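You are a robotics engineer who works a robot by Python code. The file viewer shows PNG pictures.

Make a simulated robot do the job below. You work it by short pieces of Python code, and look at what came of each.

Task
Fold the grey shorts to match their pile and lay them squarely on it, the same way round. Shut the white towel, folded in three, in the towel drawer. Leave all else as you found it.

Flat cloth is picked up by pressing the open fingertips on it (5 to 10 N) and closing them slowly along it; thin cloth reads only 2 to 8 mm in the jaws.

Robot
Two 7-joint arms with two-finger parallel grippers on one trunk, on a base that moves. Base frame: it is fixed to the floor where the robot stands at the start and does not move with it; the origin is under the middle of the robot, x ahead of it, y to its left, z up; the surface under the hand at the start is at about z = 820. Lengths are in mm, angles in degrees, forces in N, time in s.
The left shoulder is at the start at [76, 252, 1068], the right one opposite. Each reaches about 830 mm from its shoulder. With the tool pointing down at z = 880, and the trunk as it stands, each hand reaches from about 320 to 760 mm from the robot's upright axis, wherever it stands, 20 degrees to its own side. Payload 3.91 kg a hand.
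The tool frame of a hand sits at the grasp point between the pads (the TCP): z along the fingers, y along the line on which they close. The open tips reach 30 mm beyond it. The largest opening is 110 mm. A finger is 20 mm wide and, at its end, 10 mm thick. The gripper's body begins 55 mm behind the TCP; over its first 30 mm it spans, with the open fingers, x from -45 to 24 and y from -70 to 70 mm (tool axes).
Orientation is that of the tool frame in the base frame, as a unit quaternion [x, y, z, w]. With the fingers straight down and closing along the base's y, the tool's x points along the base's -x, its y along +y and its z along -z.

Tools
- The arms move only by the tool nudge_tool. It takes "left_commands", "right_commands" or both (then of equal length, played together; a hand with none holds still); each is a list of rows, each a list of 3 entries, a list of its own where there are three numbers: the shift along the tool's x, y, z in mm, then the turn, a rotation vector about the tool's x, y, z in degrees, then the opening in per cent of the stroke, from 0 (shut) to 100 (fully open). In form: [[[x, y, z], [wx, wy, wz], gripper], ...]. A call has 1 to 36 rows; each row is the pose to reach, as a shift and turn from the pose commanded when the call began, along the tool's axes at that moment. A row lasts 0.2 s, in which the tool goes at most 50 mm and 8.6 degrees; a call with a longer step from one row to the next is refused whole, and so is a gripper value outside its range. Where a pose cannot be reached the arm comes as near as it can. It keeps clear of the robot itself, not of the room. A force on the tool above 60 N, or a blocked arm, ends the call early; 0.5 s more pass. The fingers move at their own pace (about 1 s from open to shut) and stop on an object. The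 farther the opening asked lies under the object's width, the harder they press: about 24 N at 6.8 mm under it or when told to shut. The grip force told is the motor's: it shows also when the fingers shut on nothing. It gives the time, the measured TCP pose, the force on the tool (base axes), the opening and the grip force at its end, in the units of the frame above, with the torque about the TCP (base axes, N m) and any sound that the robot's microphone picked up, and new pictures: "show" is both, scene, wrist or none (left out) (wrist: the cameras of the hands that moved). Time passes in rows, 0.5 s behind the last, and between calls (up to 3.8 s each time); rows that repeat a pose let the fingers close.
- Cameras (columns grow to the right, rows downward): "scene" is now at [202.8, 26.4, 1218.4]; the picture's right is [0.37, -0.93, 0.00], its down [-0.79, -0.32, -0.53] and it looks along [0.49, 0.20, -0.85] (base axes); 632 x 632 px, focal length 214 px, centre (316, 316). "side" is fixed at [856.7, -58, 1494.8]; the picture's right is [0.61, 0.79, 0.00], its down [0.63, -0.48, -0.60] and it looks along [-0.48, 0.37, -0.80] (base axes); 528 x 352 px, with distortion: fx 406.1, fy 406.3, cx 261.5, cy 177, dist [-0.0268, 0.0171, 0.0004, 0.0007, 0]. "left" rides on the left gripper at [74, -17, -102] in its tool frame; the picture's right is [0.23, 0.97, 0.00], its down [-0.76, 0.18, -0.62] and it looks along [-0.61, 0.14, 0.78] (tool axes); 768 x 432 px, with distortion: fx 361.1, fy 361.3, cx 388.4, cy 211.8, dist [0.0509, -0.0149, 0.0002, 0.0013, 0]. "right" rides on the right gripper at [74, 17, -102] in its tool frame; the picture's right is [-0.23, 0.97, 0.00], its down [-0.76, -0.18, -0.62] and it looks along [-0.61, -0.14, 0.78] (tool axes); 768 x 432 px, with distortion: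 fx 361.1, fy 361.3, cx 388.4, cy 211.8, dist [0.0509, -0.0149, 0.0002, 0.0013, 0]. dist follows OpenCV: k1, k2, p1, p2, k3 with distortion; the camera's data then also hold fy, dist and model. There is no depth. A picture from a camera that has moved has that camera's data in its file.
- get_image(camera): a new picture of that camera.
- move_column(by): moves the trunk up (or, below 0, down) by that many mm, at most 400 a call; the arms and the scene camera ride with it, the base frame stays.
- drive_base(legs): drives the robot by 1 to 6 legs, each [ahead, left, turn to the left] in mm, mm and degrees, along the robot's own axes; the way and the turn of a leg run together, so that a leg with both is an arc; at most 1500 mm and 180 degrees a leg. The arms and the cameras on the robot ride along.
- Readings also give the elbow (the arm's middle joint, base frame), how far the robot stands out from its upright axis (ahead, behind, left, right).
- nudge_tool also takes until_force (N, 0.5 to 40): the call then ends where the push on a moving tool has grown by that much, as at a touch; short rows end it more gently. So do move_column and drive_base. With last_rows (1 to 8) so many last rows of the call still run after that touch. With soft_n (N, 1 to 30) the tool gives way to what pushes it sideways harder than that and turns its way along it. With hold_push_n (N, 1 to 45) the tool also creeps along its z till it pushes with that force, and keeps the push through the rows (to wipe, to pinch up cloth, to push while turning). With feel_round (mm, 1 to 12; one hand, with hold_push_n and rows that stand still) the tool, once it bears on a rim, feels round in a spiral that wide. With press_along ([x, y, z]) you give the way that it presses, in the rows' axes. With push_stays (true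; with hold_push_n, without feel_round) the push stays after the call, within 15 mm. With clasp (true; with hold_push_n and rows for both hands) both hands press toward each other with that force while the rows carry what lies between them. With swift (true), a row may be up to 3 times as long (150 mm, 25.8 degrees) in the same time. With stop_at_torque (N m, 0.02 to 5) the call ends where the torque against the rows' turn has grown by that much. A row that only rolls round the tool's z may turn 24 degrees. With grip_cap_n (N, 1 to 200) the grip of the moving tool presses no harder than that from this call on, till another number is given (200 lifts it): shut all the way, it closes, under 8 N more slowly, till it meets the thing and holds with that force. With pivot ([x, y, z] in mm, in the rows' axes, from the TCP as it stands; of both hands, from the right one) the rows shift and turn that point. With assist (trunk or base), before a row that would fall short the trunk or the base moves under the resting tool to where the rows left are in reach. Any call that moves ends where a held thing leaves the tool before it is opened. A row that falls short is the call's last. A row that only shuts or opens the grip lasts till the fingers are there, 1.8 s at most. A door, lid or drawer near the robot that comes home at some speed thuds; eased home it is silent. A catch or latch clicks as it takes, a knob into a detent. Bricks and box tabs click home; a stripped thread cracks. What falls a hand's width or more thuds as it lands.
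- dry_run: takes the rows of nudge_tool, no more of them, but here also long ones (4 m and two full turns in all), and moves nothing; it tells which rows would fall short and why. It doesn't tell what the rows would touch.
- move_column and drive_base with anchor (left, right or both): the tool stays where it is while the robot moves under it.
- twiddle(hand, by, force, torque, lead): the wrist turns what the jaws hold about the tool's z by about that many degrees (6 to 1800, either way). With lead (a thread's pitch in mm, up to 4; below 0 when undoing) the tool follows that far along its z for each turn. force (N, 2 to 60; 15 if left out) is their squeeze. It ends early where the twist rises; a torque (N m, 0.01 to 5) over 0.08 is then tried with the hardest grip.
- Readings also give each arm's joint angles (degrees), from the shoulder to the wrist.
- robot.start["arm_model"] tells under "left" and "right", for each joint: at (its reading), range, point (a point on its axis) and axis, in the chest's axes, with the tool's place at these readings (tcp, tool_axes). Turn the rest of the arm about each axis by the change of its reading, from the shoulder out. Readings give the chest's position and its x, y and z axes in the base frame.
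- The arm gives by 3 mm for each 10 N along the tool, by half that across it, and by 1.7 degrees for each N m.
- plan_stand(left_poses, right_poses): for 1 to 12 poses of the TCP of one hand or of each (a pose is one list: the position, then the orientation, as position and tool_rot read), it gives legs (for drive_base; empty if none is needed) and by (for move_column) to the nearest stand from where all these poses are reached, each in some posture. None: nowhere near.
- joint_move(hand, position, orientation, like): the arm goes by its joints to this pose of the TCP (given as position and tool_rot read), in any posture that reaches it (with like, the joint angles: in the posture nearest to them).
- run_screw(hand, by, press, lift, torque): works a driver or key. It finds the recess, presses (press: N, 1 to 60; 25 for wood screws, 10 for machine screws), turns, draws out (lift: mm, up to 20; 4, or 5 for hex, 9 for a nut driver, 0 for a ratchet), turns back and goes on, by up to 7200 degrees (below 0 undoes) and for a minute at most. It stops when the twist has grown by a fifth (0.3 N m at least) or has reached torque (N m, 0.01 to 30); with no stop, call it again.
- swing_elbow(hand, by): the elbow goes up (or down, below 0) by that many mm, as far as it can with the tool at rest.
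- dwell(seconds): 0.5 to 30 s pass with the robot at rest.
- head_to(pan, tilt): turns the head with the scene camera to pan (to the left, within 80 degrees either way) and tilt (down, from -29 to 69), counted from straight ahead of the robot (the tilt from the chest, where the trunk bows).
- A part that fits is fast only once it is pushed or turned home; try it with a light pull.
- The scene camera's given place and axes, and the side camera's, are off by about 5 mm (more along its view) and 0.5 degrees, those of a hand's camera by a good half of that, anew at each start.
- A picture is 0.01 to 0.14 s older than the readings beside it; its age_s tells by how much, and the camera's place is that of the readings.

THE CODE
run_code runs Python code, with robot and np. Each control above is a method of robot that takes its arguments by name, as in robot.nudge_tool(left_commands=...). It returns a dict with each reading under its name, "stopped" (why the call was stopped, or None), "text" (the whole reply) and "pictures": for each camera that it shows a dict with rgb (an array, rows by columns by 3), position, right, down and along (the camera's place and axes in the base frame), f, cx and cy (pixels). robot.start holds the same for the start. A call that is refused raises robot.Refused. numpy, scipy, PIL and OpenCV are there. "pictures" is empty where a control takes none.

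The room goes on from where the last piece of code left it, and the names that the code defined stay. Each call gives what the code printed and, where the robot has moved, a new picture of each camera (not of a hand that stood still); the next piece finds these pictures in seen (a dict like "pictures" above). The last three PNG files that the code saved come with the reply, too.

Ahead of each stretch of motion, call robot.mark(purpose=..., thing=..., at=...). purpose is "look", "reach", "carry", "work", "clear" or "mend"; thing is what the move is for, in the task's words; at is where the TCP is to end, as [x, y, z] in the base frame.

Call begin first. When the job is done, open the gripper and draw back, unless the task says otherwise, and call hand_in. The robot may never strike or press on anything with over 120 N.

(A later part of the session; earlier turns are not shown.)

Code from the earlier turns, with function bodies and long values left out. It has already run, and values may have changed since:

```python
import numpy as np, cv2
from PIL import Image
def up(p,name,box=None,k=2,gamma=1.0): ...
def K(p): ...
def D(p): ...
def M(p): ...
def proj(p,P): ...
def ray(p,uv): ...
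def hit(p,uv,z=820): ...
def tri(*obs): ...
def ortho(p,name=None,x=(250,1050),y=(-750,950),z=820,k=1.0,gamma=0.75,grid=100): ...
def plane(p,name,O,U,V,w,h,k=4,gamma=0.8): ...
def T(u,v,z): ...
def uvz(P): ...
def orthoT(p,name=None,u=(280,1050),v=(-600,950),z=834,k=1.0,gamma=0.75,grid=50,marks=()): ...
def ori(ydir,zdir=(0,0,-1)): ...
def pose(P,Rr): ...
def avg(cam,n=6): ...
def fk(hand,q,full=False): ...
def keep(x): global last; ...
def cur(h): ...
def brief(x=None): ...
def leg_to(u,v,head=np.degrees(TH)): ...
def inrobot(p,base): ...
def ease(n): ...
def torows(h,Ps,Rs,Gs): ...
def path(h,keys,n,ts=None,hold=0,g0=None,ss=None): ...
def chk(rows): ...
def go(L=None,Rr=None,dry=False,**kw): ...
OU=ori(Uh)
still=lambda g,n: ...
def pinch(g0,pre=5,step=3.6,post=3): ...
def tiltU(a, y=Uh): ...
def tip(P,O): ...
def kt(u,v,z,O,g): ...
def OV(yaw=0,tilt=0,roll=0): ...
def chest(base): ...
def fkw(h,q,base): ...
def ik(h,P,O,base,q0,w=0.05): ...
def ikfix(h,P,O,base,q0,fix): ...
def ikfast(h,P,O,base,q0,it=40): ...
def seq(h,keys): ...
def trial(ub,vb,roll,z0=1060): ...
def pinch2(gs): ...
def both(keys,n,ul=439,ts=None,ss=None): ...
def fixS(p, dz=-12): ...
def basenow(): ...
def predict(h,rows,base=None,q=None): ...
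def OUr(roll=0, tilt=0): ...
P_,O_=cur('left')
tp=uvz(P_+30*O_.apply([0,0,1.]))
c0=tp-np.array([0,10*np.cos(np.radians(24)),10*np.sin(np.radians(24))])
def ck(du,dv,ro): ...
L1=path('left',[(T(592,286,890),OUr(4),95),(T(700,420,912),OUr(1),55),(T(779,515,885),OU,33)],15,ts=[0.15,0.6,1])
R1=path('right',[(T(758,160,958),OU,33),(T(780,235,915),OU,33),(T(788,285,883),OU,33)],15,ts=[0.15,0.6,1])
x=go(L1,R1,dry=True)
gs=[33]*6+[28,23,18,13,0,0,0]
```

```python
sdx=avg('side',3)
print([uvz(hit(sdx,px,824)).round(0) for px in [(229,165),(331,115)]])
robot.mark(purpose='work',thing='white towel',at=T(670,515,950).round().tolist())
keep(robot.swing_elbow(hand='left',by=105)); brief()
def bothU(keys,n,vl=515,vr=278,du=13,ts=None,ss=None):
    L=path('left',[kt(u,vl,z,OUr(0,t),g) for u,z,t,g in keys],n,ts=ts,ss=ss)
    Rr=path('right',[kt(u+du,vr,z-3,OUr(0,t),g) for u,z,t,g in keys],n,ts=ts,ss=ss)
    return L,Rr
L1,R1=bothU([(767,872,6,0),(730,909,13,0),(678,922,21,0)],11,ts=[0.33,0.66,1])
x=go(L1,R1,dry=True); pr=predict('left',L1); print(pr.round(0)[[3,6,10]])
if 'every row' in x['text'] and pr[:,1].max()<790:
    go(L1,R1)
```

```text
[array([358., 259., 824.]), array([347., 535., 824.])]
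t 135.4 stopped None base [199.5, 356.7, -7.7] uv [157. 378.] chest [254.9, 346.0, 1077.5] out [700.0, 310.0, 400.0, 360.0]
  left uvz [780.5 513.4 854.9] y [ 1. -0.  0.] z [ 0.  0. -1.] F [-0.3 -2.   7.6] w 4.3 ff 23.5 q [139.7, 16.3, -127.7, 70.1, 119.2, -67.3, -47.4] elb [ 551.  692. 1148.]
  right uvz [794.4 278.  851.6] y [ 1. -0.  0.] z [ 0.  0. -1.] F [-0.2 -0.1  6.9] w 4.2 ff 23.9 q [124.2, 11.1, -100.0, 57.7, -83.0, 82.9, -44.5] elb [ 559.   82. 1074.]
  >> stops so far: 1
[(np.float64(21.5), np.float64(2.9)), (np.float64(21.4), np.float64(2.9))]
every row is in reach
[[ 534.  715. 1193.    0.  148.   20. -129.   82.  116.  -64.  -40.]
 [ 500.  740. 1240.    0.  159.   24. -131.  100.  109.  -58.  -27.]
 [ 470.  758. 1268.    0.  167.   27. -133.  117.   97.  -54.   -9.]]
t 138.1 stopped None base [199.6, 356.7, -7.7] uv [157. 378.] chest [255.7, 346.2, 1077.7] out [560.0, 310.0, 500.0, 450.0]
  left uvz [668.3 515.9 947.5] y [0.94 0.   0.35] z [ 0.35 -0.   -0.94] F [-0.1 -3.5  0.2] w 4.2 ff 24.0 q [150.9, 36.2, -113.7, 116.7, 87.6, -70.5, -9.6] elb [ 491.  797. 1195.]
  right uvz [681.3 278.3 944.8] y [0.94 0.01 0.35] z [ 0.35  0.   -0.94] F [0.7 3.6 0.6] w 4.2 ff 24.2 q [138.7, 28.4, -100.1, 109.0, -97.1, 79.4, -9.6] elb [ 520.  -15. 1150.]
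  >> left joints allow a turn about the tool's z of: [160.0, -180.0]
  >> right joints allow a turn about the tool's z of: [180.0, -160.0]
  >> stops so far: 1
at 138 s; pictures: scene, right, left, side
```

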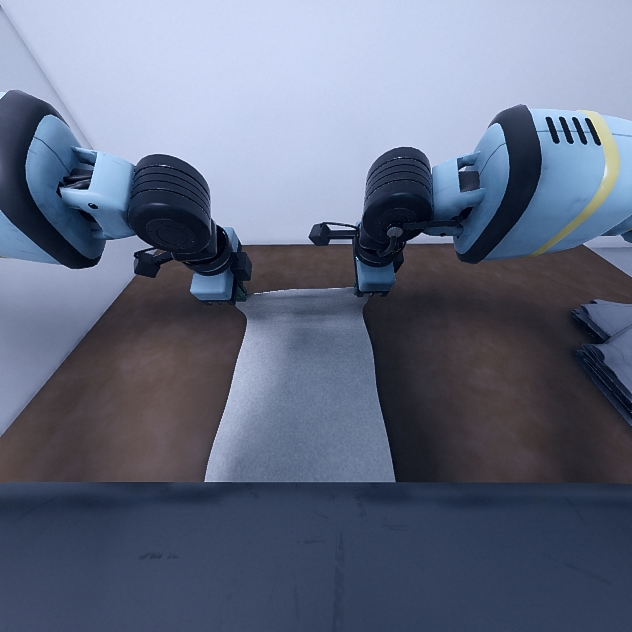

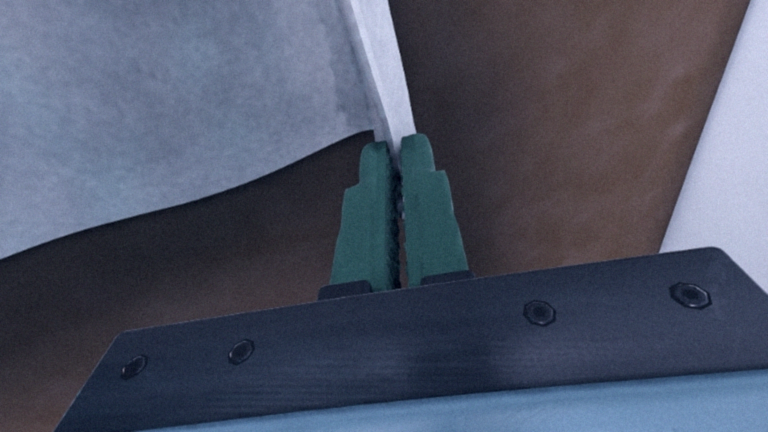

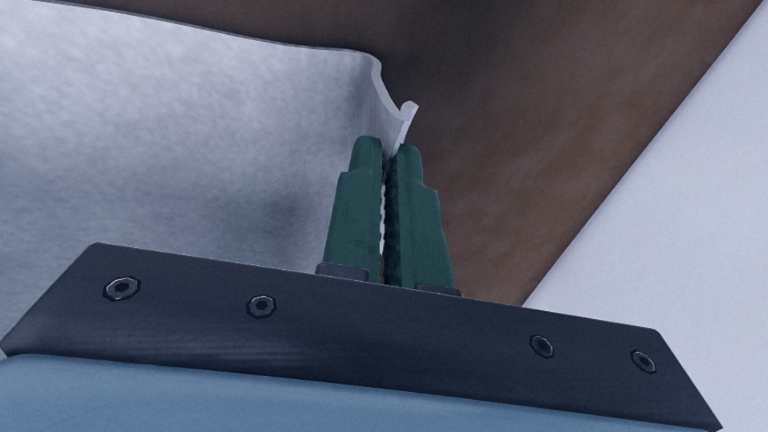

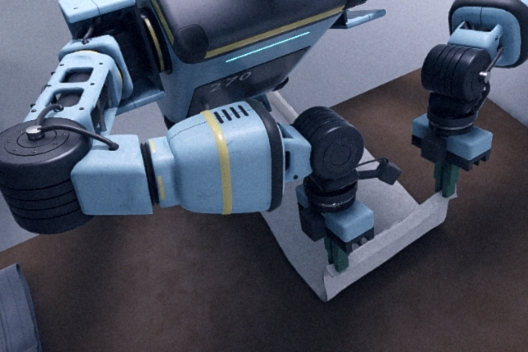

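```python
leg=leg_to(40,285); print(leg)
robot.mark(purpose='work',thing='white towel',at=T(556,514,858).round().tolist())
keep(robot.drive_base(legs=[leg],anchor='both')); brief()
Sa=avg('scene',3)
orthoT(fixS(Sa),'a.png',u=(300,800),v=(200,600),z=824,k=2.2,grid=25)
```

```text
[-115.8, -93.6, 1.0]
t 142.0 stopped None base [70.9, 274.3, -6.7] uv [ 38. 281.] chest [128.9, 268.7, 1077.6] out [680.0, 310.0, 510.0, 330.0]
  left uvz [667.8 514.9 946.5] y [0.94 0.01 0.35] z [ 0.35  0.01 -0.94] F [-0.1 -1.7  0. ] w 4.2 ff 24.7 q [144.5, 38.5, -113.3, 91.1, 90.9, -68.0, -37.5] elb [ 374.  720. 1162.]
  right uvz [681.  276.8 943.1] y [0.94 0.   0.35] z [ 0.35  0.   -0.94] F [0.7 1.9 0.7] w 4.2 ff 23.7 q [133.2, 6.9, -98.4, 69.5, -95.6, 77.9, -25.9] elb [ 443.   20. 1128.]
  >> stops so far: 1
at 142 s; pictures: scene, side, a.png
```

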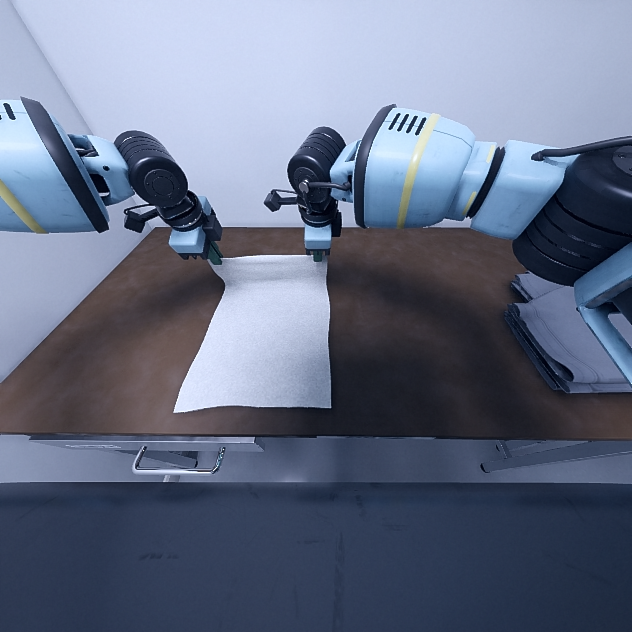

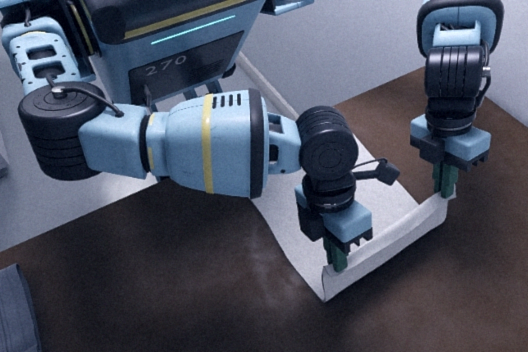

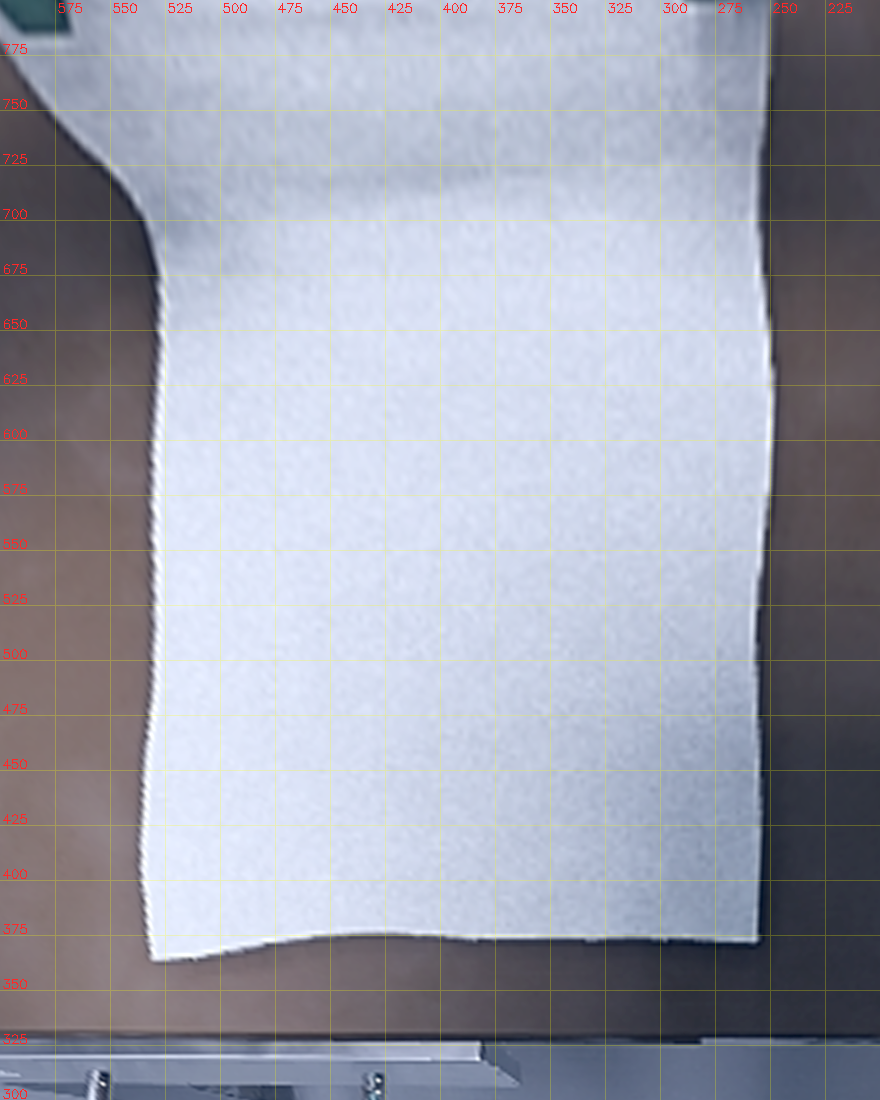

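```python
L1,R1=bothU([(632,893,31,0),(598,856,40,0),(583,837,44,0)],11,vl=513,vr=278,du=11,ts=[0.42,0.8,1])
x=go(L1,R1,dry=True); pr=predict('left',L1); print(pr.round(0)[[3,6,10]])
if 'every row' in x['text'] and pr[:,1].max()<800:
    go(L1,R1)
    Sa=avg('scene',3);La=avg('left',3);Ra=avg('right',3);sda=avg('side',3)
    Image.fromarray(np.hstack([orthoT(p,None,u=(330,750),v=(220,580),z=828,k=2.1,grid=25,gamma=1.3) for p in (fixS(Sa),sda)])).save('a.png')
```

```text
[(np.float64(18.0), np.float64(3.0)), (np.float64(18.0), np.float64(3.0))]
every row is in reach
[[ 351.  750. 1159.    0.  146.   45. -117.  108.   77.  -63.  -23.]
 [ 336.  772. 1139.    0.  143.   50. -121.  122.   55.  -62.   -6.]
 [ 332.  782. 1112.    0.  138.   53. -123.  130.   36.  -65.    6.]]
t 144.8 stopped None base [70.8, 274.2, -6.7] uv [ 38. 281.] chest [128.5, 268.6, 1077.7] out [560.0, 310.0, 580.0, 360.0]
  left uvz [562.  513.2 858.4] y [0.72 0.   0.7 ] z [ 0.7  -0.   -0.72] F [0.3 0.3 0.4] w 4.2 ff 24.3 q [136.6, 52.7, -121.9, 130.0, 35.7, -65.3, 5.6] elb [ 331.  783. 1108.]
  right uvz [572.4 278.5 856. ] y [ 0.72 -0.    0.7 ] z [ 0.7  -0.   -0.72] F [1.9 0.5 1.4] w 4.2 ff 23.8 q [130.2, 11.5, -111.5, 109.8, -133.7, 79.5, 19.9] elb [ 444.   -9. 1104.]
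  >> left joints allow a turn about the tool's z of: [190.0, -270.0]
  >> right joints allow a turn about the tool's z of: [190.0, -160.0]
  >> stops so far: 1
at 145 s; pictures: scene, right, left, side, a.png
```

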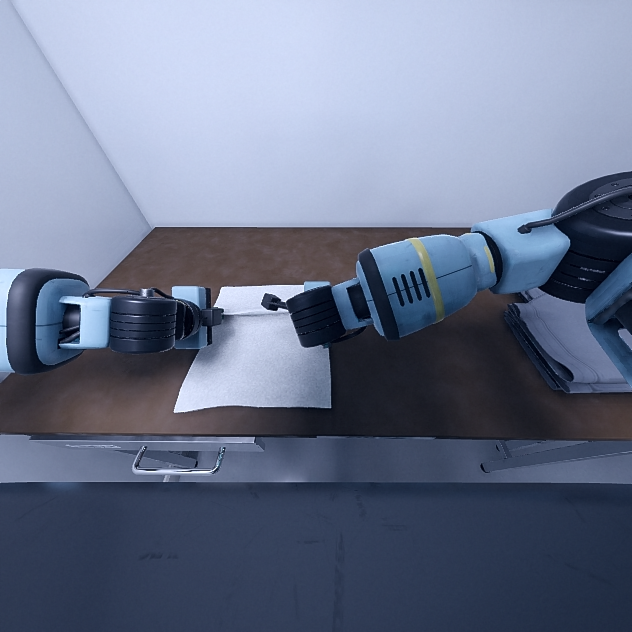

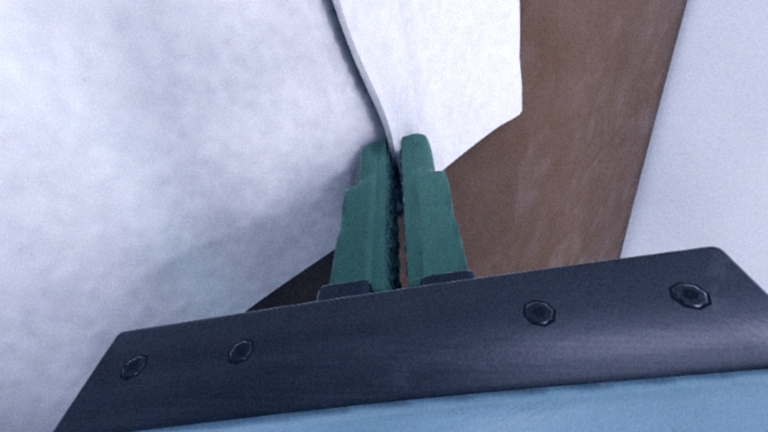

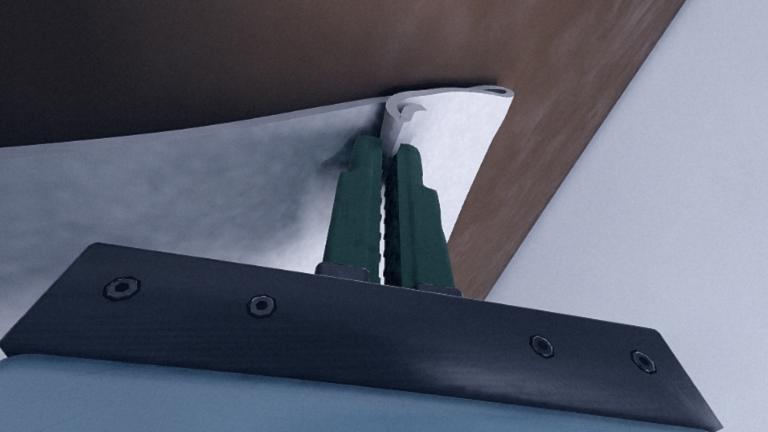

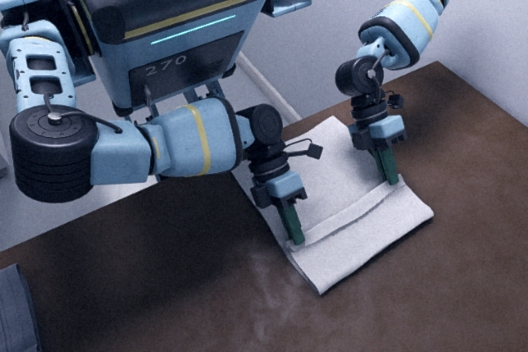

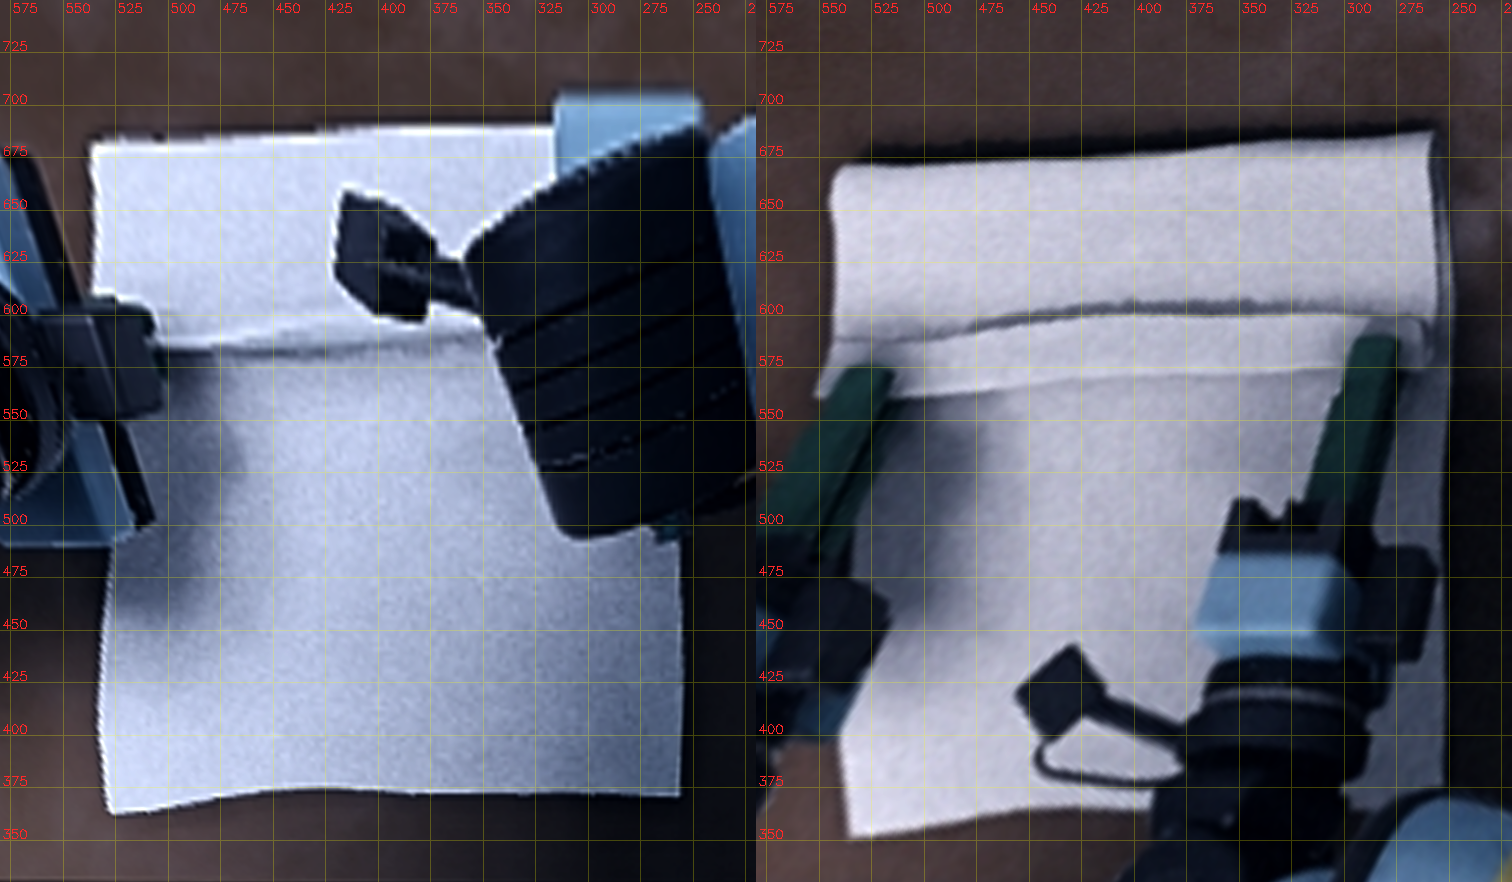

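```python
robot.mark(purpose='clear',thing='white towel',at=T(540,513,890).round().tolist())
L1,R1=bothU([(596,847,36,35)],5,vl=513,vr=278,du=11)
go(L1,R1)
```

```text
t 146.3 stopped None base [70.8, 274.2, -6.7] uv [ 38. 281.] chest [128.5, 268.4, 1077.8] out [590.0, 310.0, 560.0, 360.0]
  left uvz [578.6 512.4 870.7] y [ 0.81 -0.01  0.58] z [ 0.58  0.   -0.81] F [-0.1  0.1  0. ] w 38.5 ff 0.0 q [141.3, 49.9, -121.3, 123.2, 53.4, -61.8, -4.5] elb [ 338.  772. 1130.]
  right uvz [589.5 277.9 868.2] y [0.81 0.   0.59] z [ 0.59 -0.   -0.81] F [1.3 0.3 1.1] w 38.6 ff 0.0 q [131.7, 12.6, -108.4, 103.6, -121.6, 74.8, 9.5] elb [ 442.  -15. 1114.]
  >> left joints allow a turn about the tool's z of: [180.0, -190.0]
  >> right joints allow a turn about the tool's z of: [200.0, -200.0]
  >> stops so far: 1
at 147 s; pictures: scene, right, left, side
```

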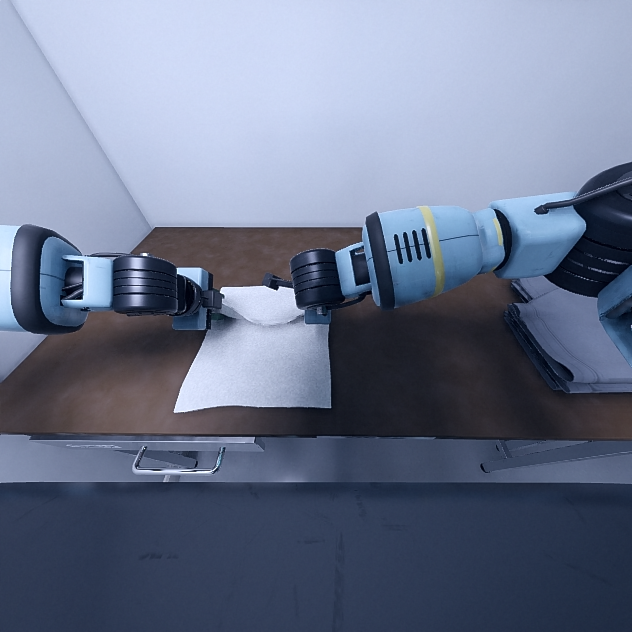

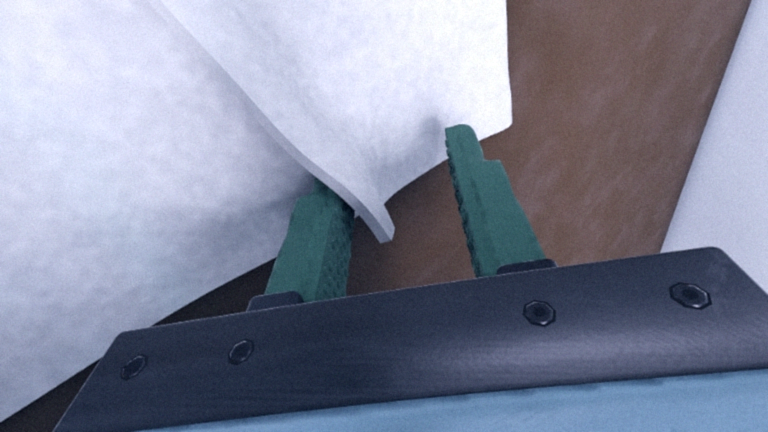

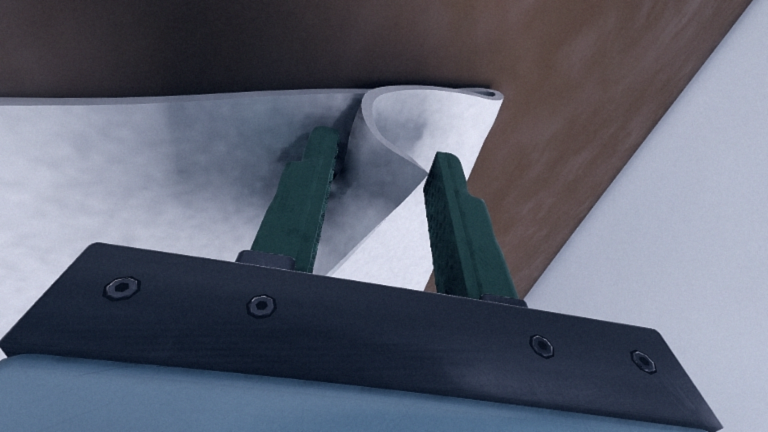

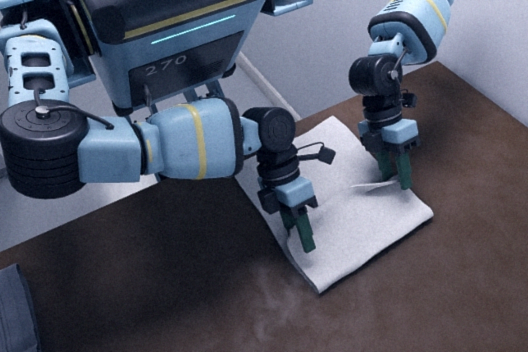

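```python
L1,R1=bothU([(560,843,22,35),(522,845,12,35),(530,885,7,38),(610,895,2,42),(648,870,0,42)],19,vl=513,vr=278,du=11,ts=[0.18,0.36,0.52,0.82,1])
x=go(L1,R1,dry=True); pr=predict('left',L1); print(pr[:,1].max())
if 'every row' in x['text'] and pr[:,1].max()<800:
    robot.mark(purpose='reach',thing='white towel',at=T(648,513,856).round().tolist())
    go(L1,R1)
    Sa=avg('scene',3);La=avg('left',3);Ra=avg('right',3);sda=avg('side',3)
    Image.fromarray(np.hstack([orthoT(p,None,u=(330,750),v=(220,580),z=828,k=2.1,grid=25,gamma=1.5) for p in (fixS(Sa),sda)])).save('a.png')
    Image.fromarray(np.hstack([orthoT(La,None,u=(510,730),v=(420,570),z=829,k=4.5,grid=10,gamma=1.2),orthoT(Ra,None,u=(510,730),v=(220,370),z=826,k=4.5,grid=10,gamma=1.2)])).save('b.png')
```

```text
[(np.float64(23.4), np.float64(4.9)), (np.float64(23.4), np.float64(5.0))]
every row is in reach
772.7447816415292
t 150.8 stopped None base [70.8, 274.2, -6.7] uv [ 38. 281.] chest [128.5, 268.5, 1077.8] out [680.0, 310.0, 480.0, 310.0]
  left uvz [647.8 513.8 901.1] y [1. 0. 0.] z [ 0. -0. -1.] F [-0.1  0.3  0. ] w 44.5 ff 0.1 q [138.7, 32.5, -113.9, 77.8, 107.3, -79.0, -49.4] elb [ 399.  689. 1141.]
  right uvz [659.3 278.4 896.9] y [1. 0. 0.] z [ 0.  0. -1.] F [ 0.  -0.3  0.2] w 44.6 ff 0.0 q [127.1, 0.9, -96.6, 53.2, -82.1, 87.8, -38.1] elb [ 446.   55. 1094.]
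  >> left joints allow a turn about the tool's z of: [120.0, -230.0]
  >> right joints allow a turn about the tool's z of: [210.0, -130.0]
  >> stops so far: 1
at 151 s; pictures: scene, right, left, side, a.png, b.png
```

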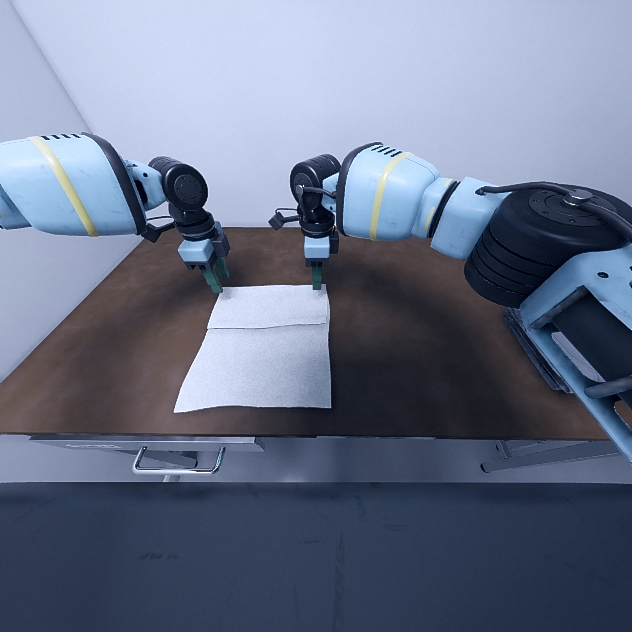

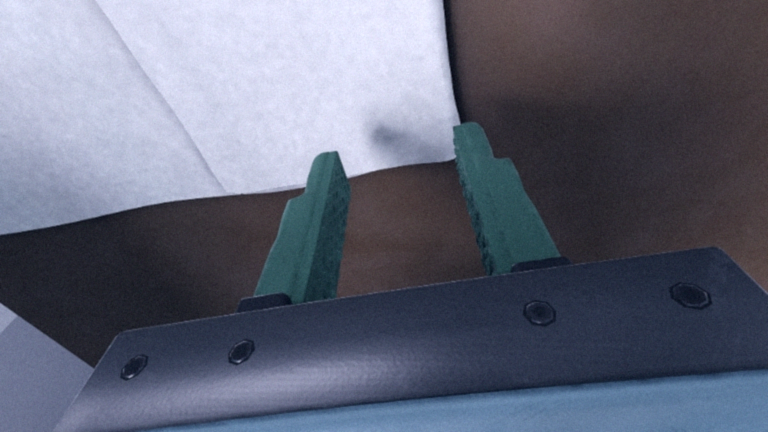

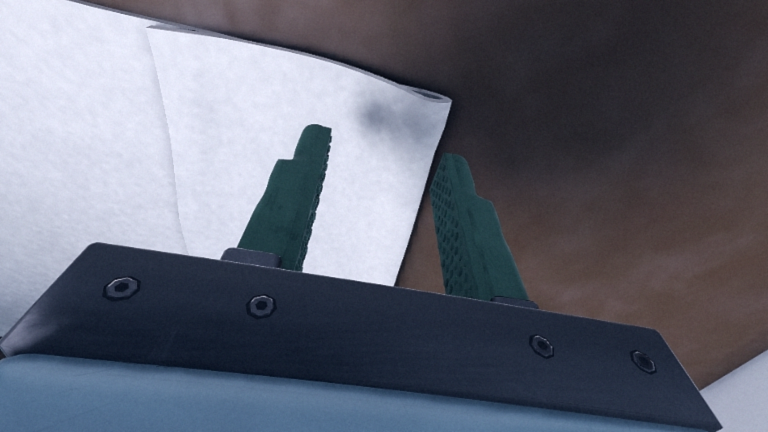

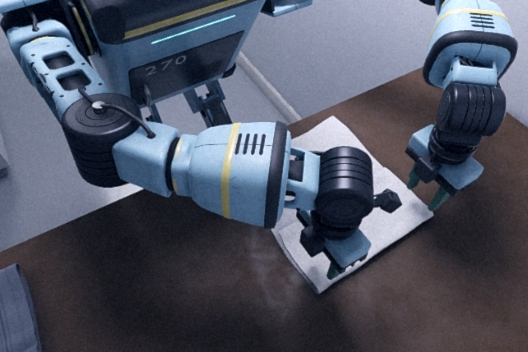

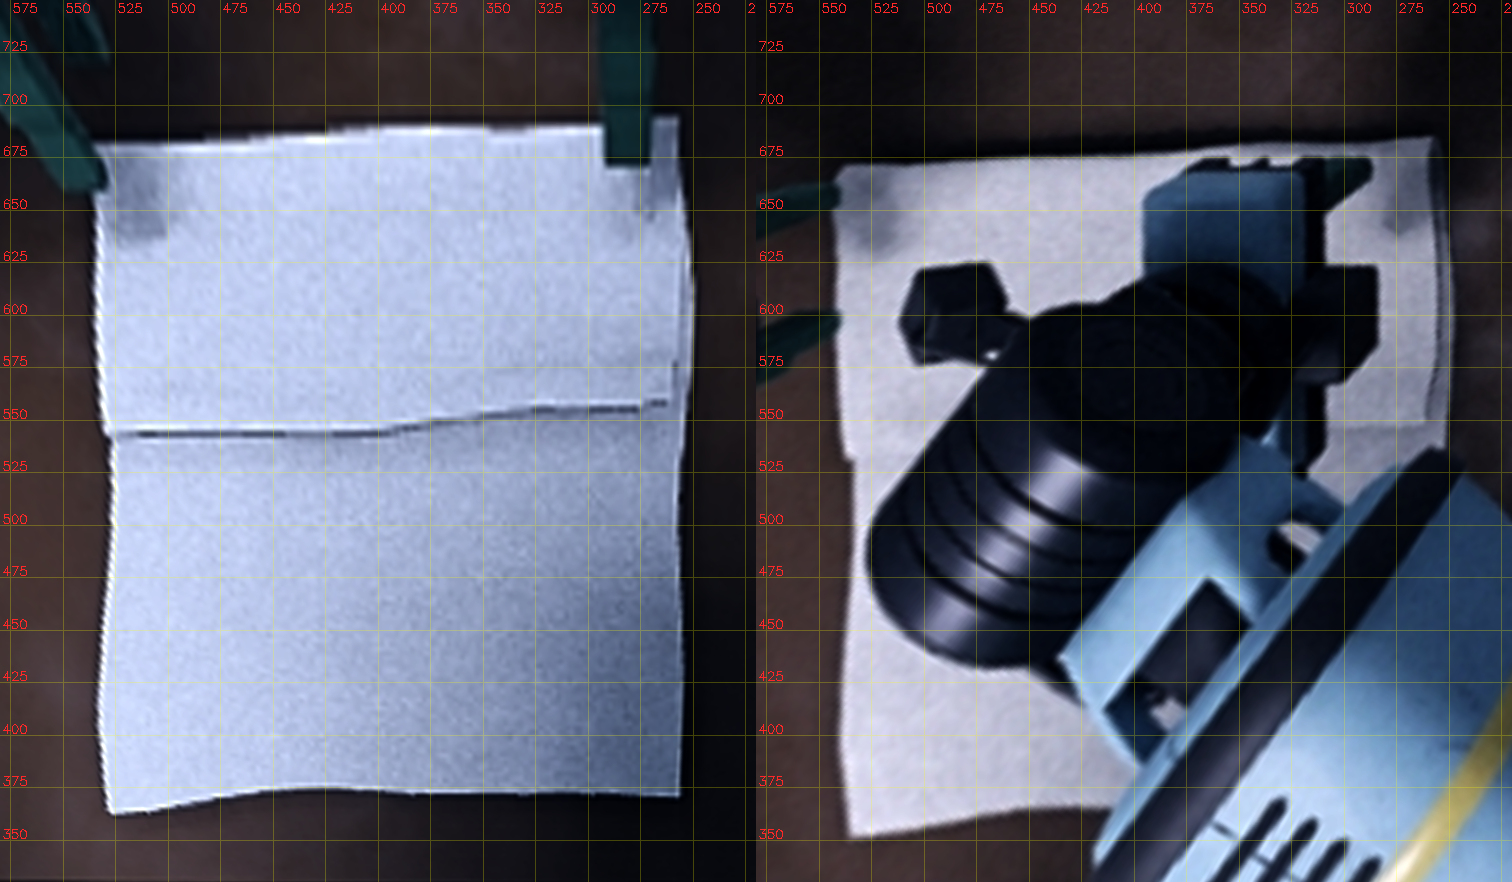

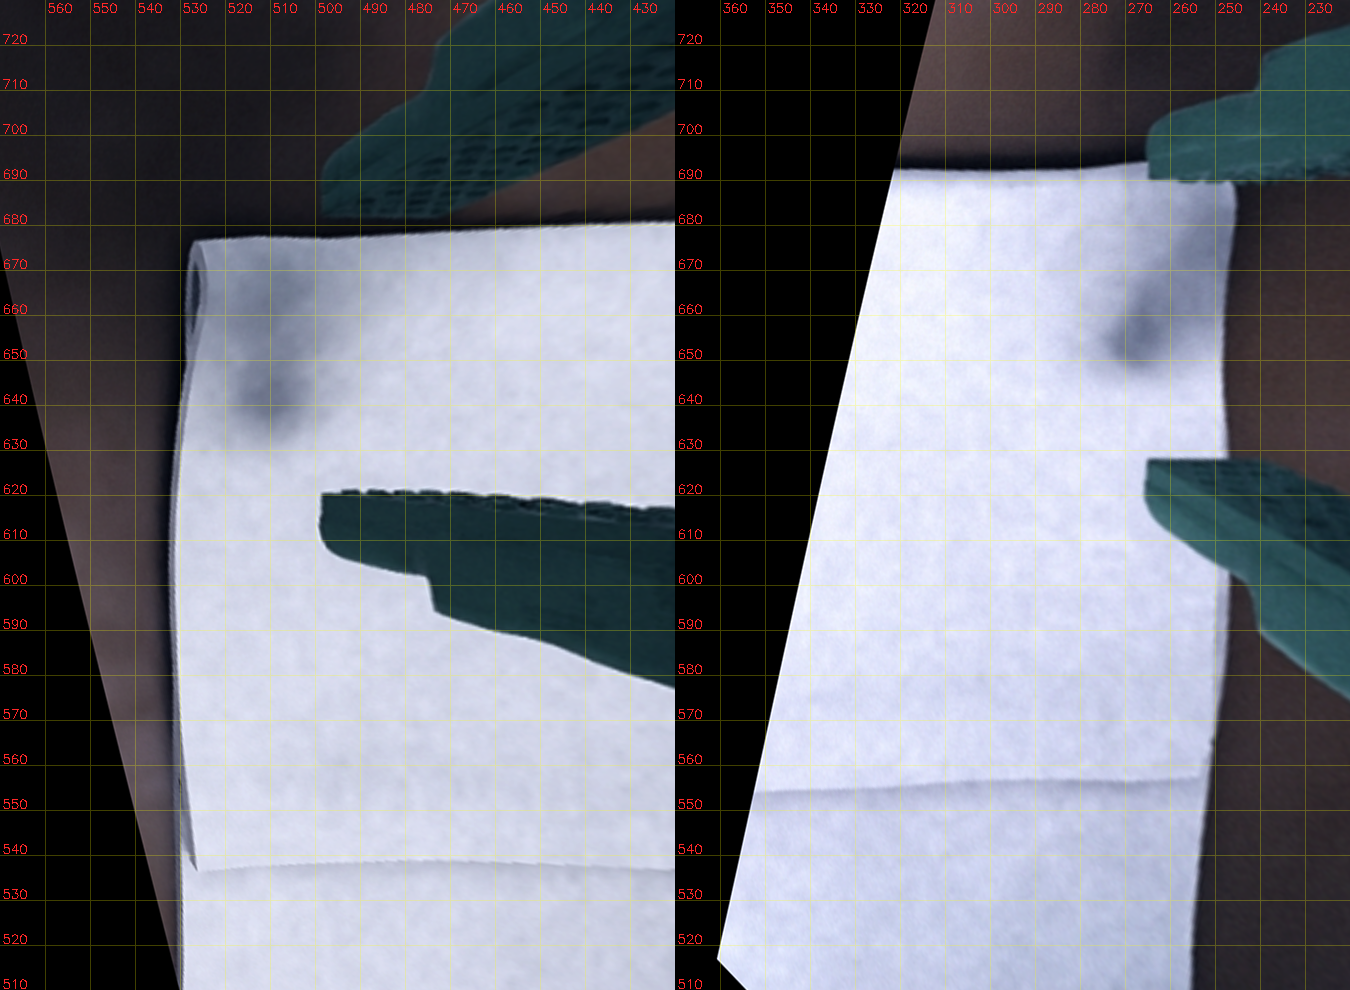

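```python
go(path('left',[(T(648.5,509,863),OU,36)],4),path('right',[(T(664,274,860),OU,36)],4))
robot.mark(purpose='work',thing='white towel',at=T(430,509,865).round().tolist())
gs=[36]*6+[31,26,21,16,0,0,0]
go(pinch2(gs),pinch2(gs),hold_push_n=7)
```

```text
t 152.4 stopped None base [70.8, 274.2, -6.7] uv [ 38. 281.] chest [128.5, 268.4, 1077.5] out [680.0, 310.0, 480.0, 310.0]
  left uvz [648.6 509.1 862.3] y [1. 0. 0.] z [ 0. -0. -1.] F [-0.1 -0.1  0.6] w 39.5 ff 0.0 q [135.5, 31.5, -115.6, 77.7, 105.7, -74.9, -48.5] elb [ 405.  685. 1124.]
  right uvz [664.  273.4 859.6] y [ 1.  0. -0.] z [-0. -0. -1.] F [0.2 0.1 0.1] w 37.6 ff 0.1 q [123.7, 0.6, -97.8, 51.3, -83.6, 85.2, -39.6] elb [ 446.   56. 1073.]
  >> left joints allow a turn about the tool's z of: [120.0, -230.0]
  >> right joints allow a turn about the tool's z of: [210.0, -130.0]
  >> stops so far: 1
t 155.9 stopped None base [70.8, 274.2, -6.7] uv [ 38. 281.] chest [127.4, 268.4, 1077.5] out [680.0, 310.0, 480.0, 310.0]
  left uvz [648.3 508.7 857.7] y [1. 0. 0.] z [ 0. -0. -1.] F [ 0.2 -0.4  6.9] w 9.1 ff 23.7 q [134.8, 31.6, -115.2, 77.7, 105.1, -74.5, -48.5] elb [ 406.  686. 1120.]
  right uvz [663.1 273.9 854.2] y [ 1.  0. -0.] z [-0.    0.01 -1.  ] F [-1.2  0.5  7.1] w 9.4 ff 23.8 q [123.1, 0.8, -97.8, 51.6, -83.9, 84.4, -39.8] elb [ 447.   56. 1069.]
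  >> left joints allow a turn about the tool's z of: [120.0, -230.0]
  >> right joints allow a turn about the tool's z of: [210.0, -130.0]
  >> stops so far: 1
at 156 s; pictures: scene, right, left, side
```

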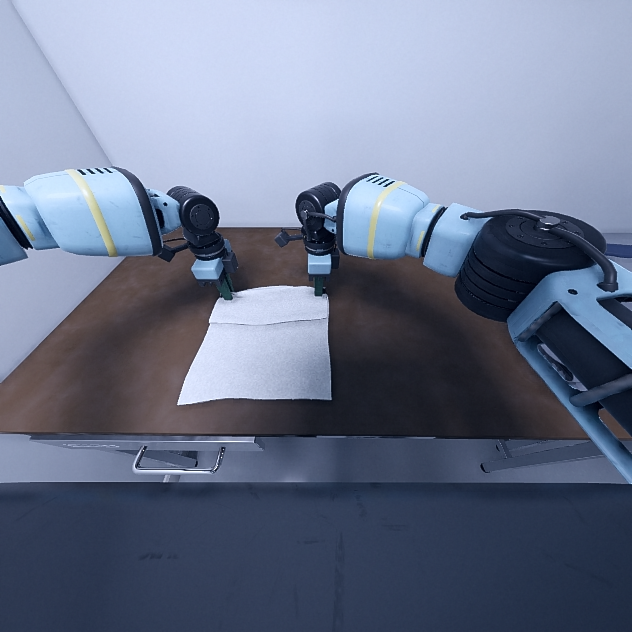

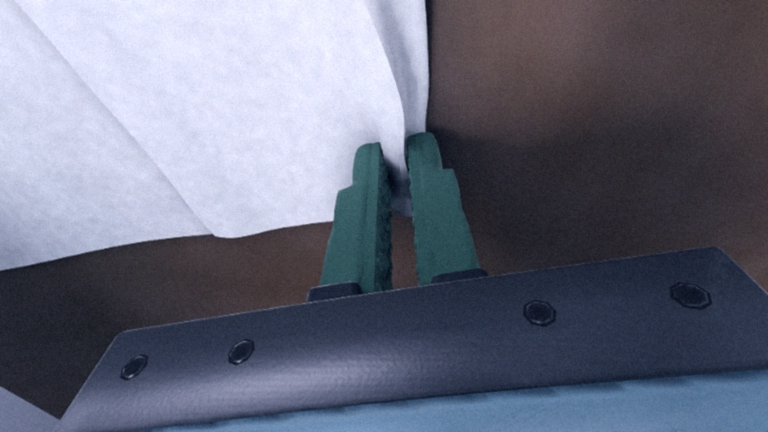

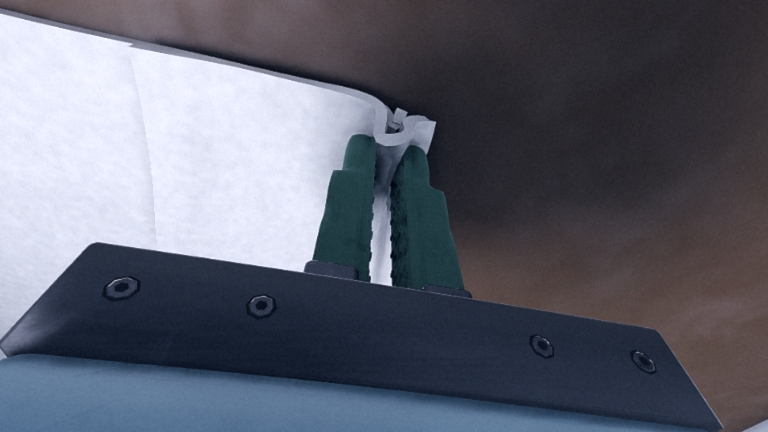

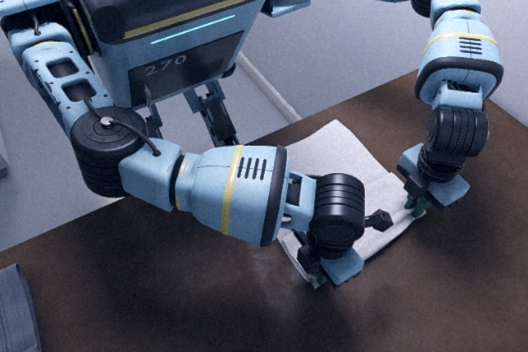

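```python
L1,R1=bothU([(634,879,7,0),(594,919,15,0),(541,931,23,0)],11,vl=508,vr=275,du=13,ts=[0.33,0.66,1])
x=go(L1,R1,dry=True); pr=predict('left',L1); print(pr[:,1].max())
if 'every row' in x['text'] and pr[:,1].max()<800:
    go(L1,R1)
    keep(robot.drive_base(legs=[leg_to(-130,285)],anchor='both')); brief()
    Sa=avg('scene',3);La=avg('left',2)
    orthoT(fixS(Sa),'a.png',u=(300,700),v=(200,600),z=824,k=2.2,grid=25,gamma=1.3)
```

```text
[(np.float64(23.4), np.float64(2.9)), (np.float64(23.3), np.float64(2.9))]
every row is in reach
776.6581669143579
t 158.6 stopped None base [70.8, 274.2, -6.7] uv [ 38. 281.] chest [128.4, 268.5, 1078.2] out [540.0, 310.0, 570.0, 370.0]
  left uvz [529.5 507.2 955.4] y [0.92 0.   0.39] z [ 0.39  0.01 -0.92] F [-0.  -0.5 -0.2] w 8.5 ff 24.0 q [151.4, 51.9, -112.4, 125.0, 83.1, -73.9, -16.7] elb [ 315.  778. 1169.]
  right uvz [543.4 275.2 952. ] y [0.92 0.01 0.39] z [ 0.39 -0.01 -0.92] F [0.9 0.5 0.6] w 8.6 ff 22.9 q [138.7, 15.1, -97.9, 105.0, -98.1, 82.9, 0.7] elb [ 430.  -28. 1159.]
  >> left joints allow a turn about the tool's z of: [150.0, -190.0]
  >> right joints allow a turn about the tool's z of: [170.0, -170.0]
  >> stops so far: 1
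t 162.7 stopped None base [-97.7, 301.8, -6.4] uv [-132.  288.] chest [-37.4, 292.9, 1077.9] out [700.0, 310.0, 500.0, 320.0]
  left uvz [529.9 508.9 954.8] y [0.92 0.   0.39] z [ 0.39  0.   -0.92] F [-0.2  0.4 -0.1] w 8.5 ff 24.6 q [141.8, 34.7, -110.1, 84.2, 89.4, -68.1, -39.9] elb [ 220.  706. 1156.]
  right uvz [543.5 277.2 951.4] y [0.92 0.01 0.39] z [ 0.39 -0.01 -0.92] F [0.9 0.4 0.7] w 8.6 ff 23.7 q [133.0, 4.8, -98.4, 62.1, -96.7, 76.4, -31.1] elb [ 275.   37. 1127.]
  >> stops so far: 1
at 163 s; pictures: scene, right, left, side, a.png
```

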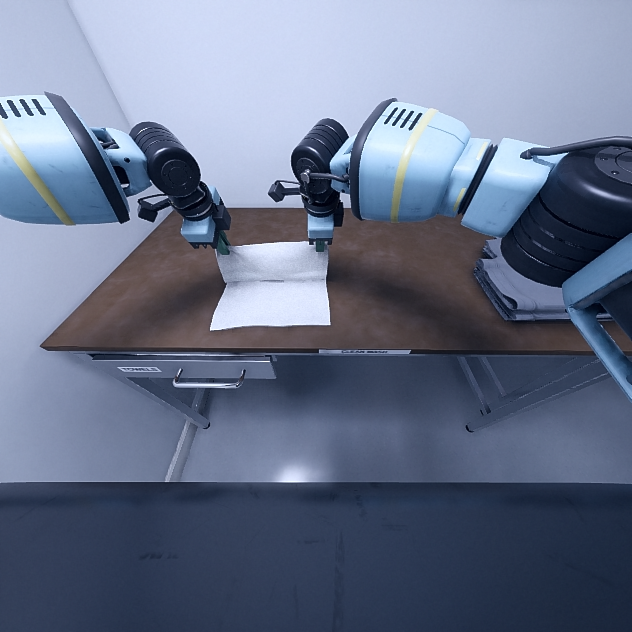

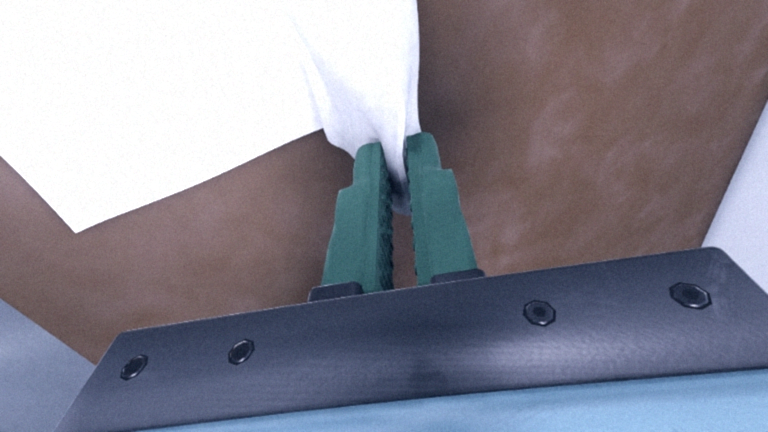

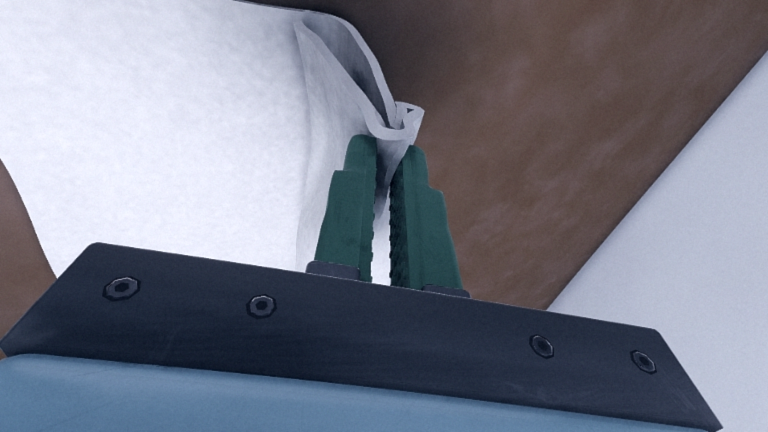

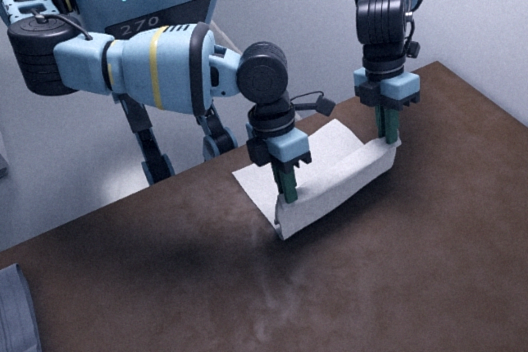

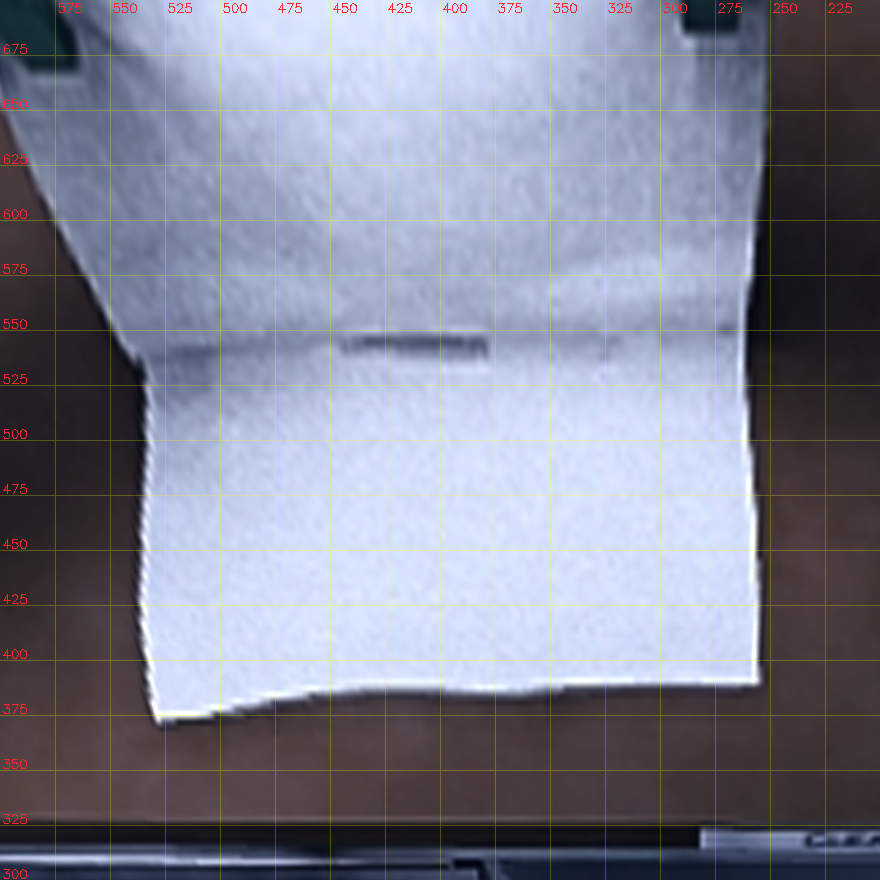

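```python
robot.mark(purpose='work',thing='white towel',at=T(406,508,863).round().tolist())
L1,R1=bothU([(490,897,32,0),(447,862,40,0),(427,841,44,0)],11,vl=508,vr=276,du=13,ts=[0.42,0.8,1])
x=go(L1,R1,dry=True); pr=predict('left',L1); print(pr[:,1].max())
if 'every row' in x['text'] and pr[:,1].max()<800:
    go(L1,R1)
    Sa=avg('scene',3);sda=avg('side',3)
    Image.fromarray(np.hstack([orthoT(p,None,u=(300,620),v=(220,580),z=830,k=2.1,grid=25,gamma=1.5) for p in (fixS(Sa),sda)])).save('a.png')
```

```text
[(np.float64(19.2), np.float64(2.6)), (np.float64(19.2), np.float64(2.6))]
every row is in reach
777.6838968763647
t 165.9 stopped None base [-97.7, 301.7, -6.4] uv [-132.  288.] chest [-37.9, 292.5, 1078.0] out [580.0, 310.0, 560.0, 360.0]
  left uvz [405.8 507.6 863.4] y [0.72 0.   0.7 ] z [ 0.7   0.   -0.72] F [ 0.6 -0.   1. ] w 8.2 ff 24.0 q [134.9, 50.5, -118.5, 127.5, 37.8, -66.3, 4.1] elb [ 172.  779. 1105.]
  right uvz [418.3 276.  860.1] y [0.72 0.   0.7 ] z [ 0.7   0.   -0.72] F [1.9 0.6 2.2] w 8.6 ff 23.1 q [130.1, 13.1, -111.0, 108.5, -133.6, 77.9, 17.1] elb [ 275.  -13. 1104.]
  >> left joints allow a turn about the tool's z of: [190.0, -270.0]
  >> right joints allow a turn about the tool's z of: [190.0, -170.0]
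  >> stops so far: 1
at 166 s; pictures: scene, right, left, side, a.png
```

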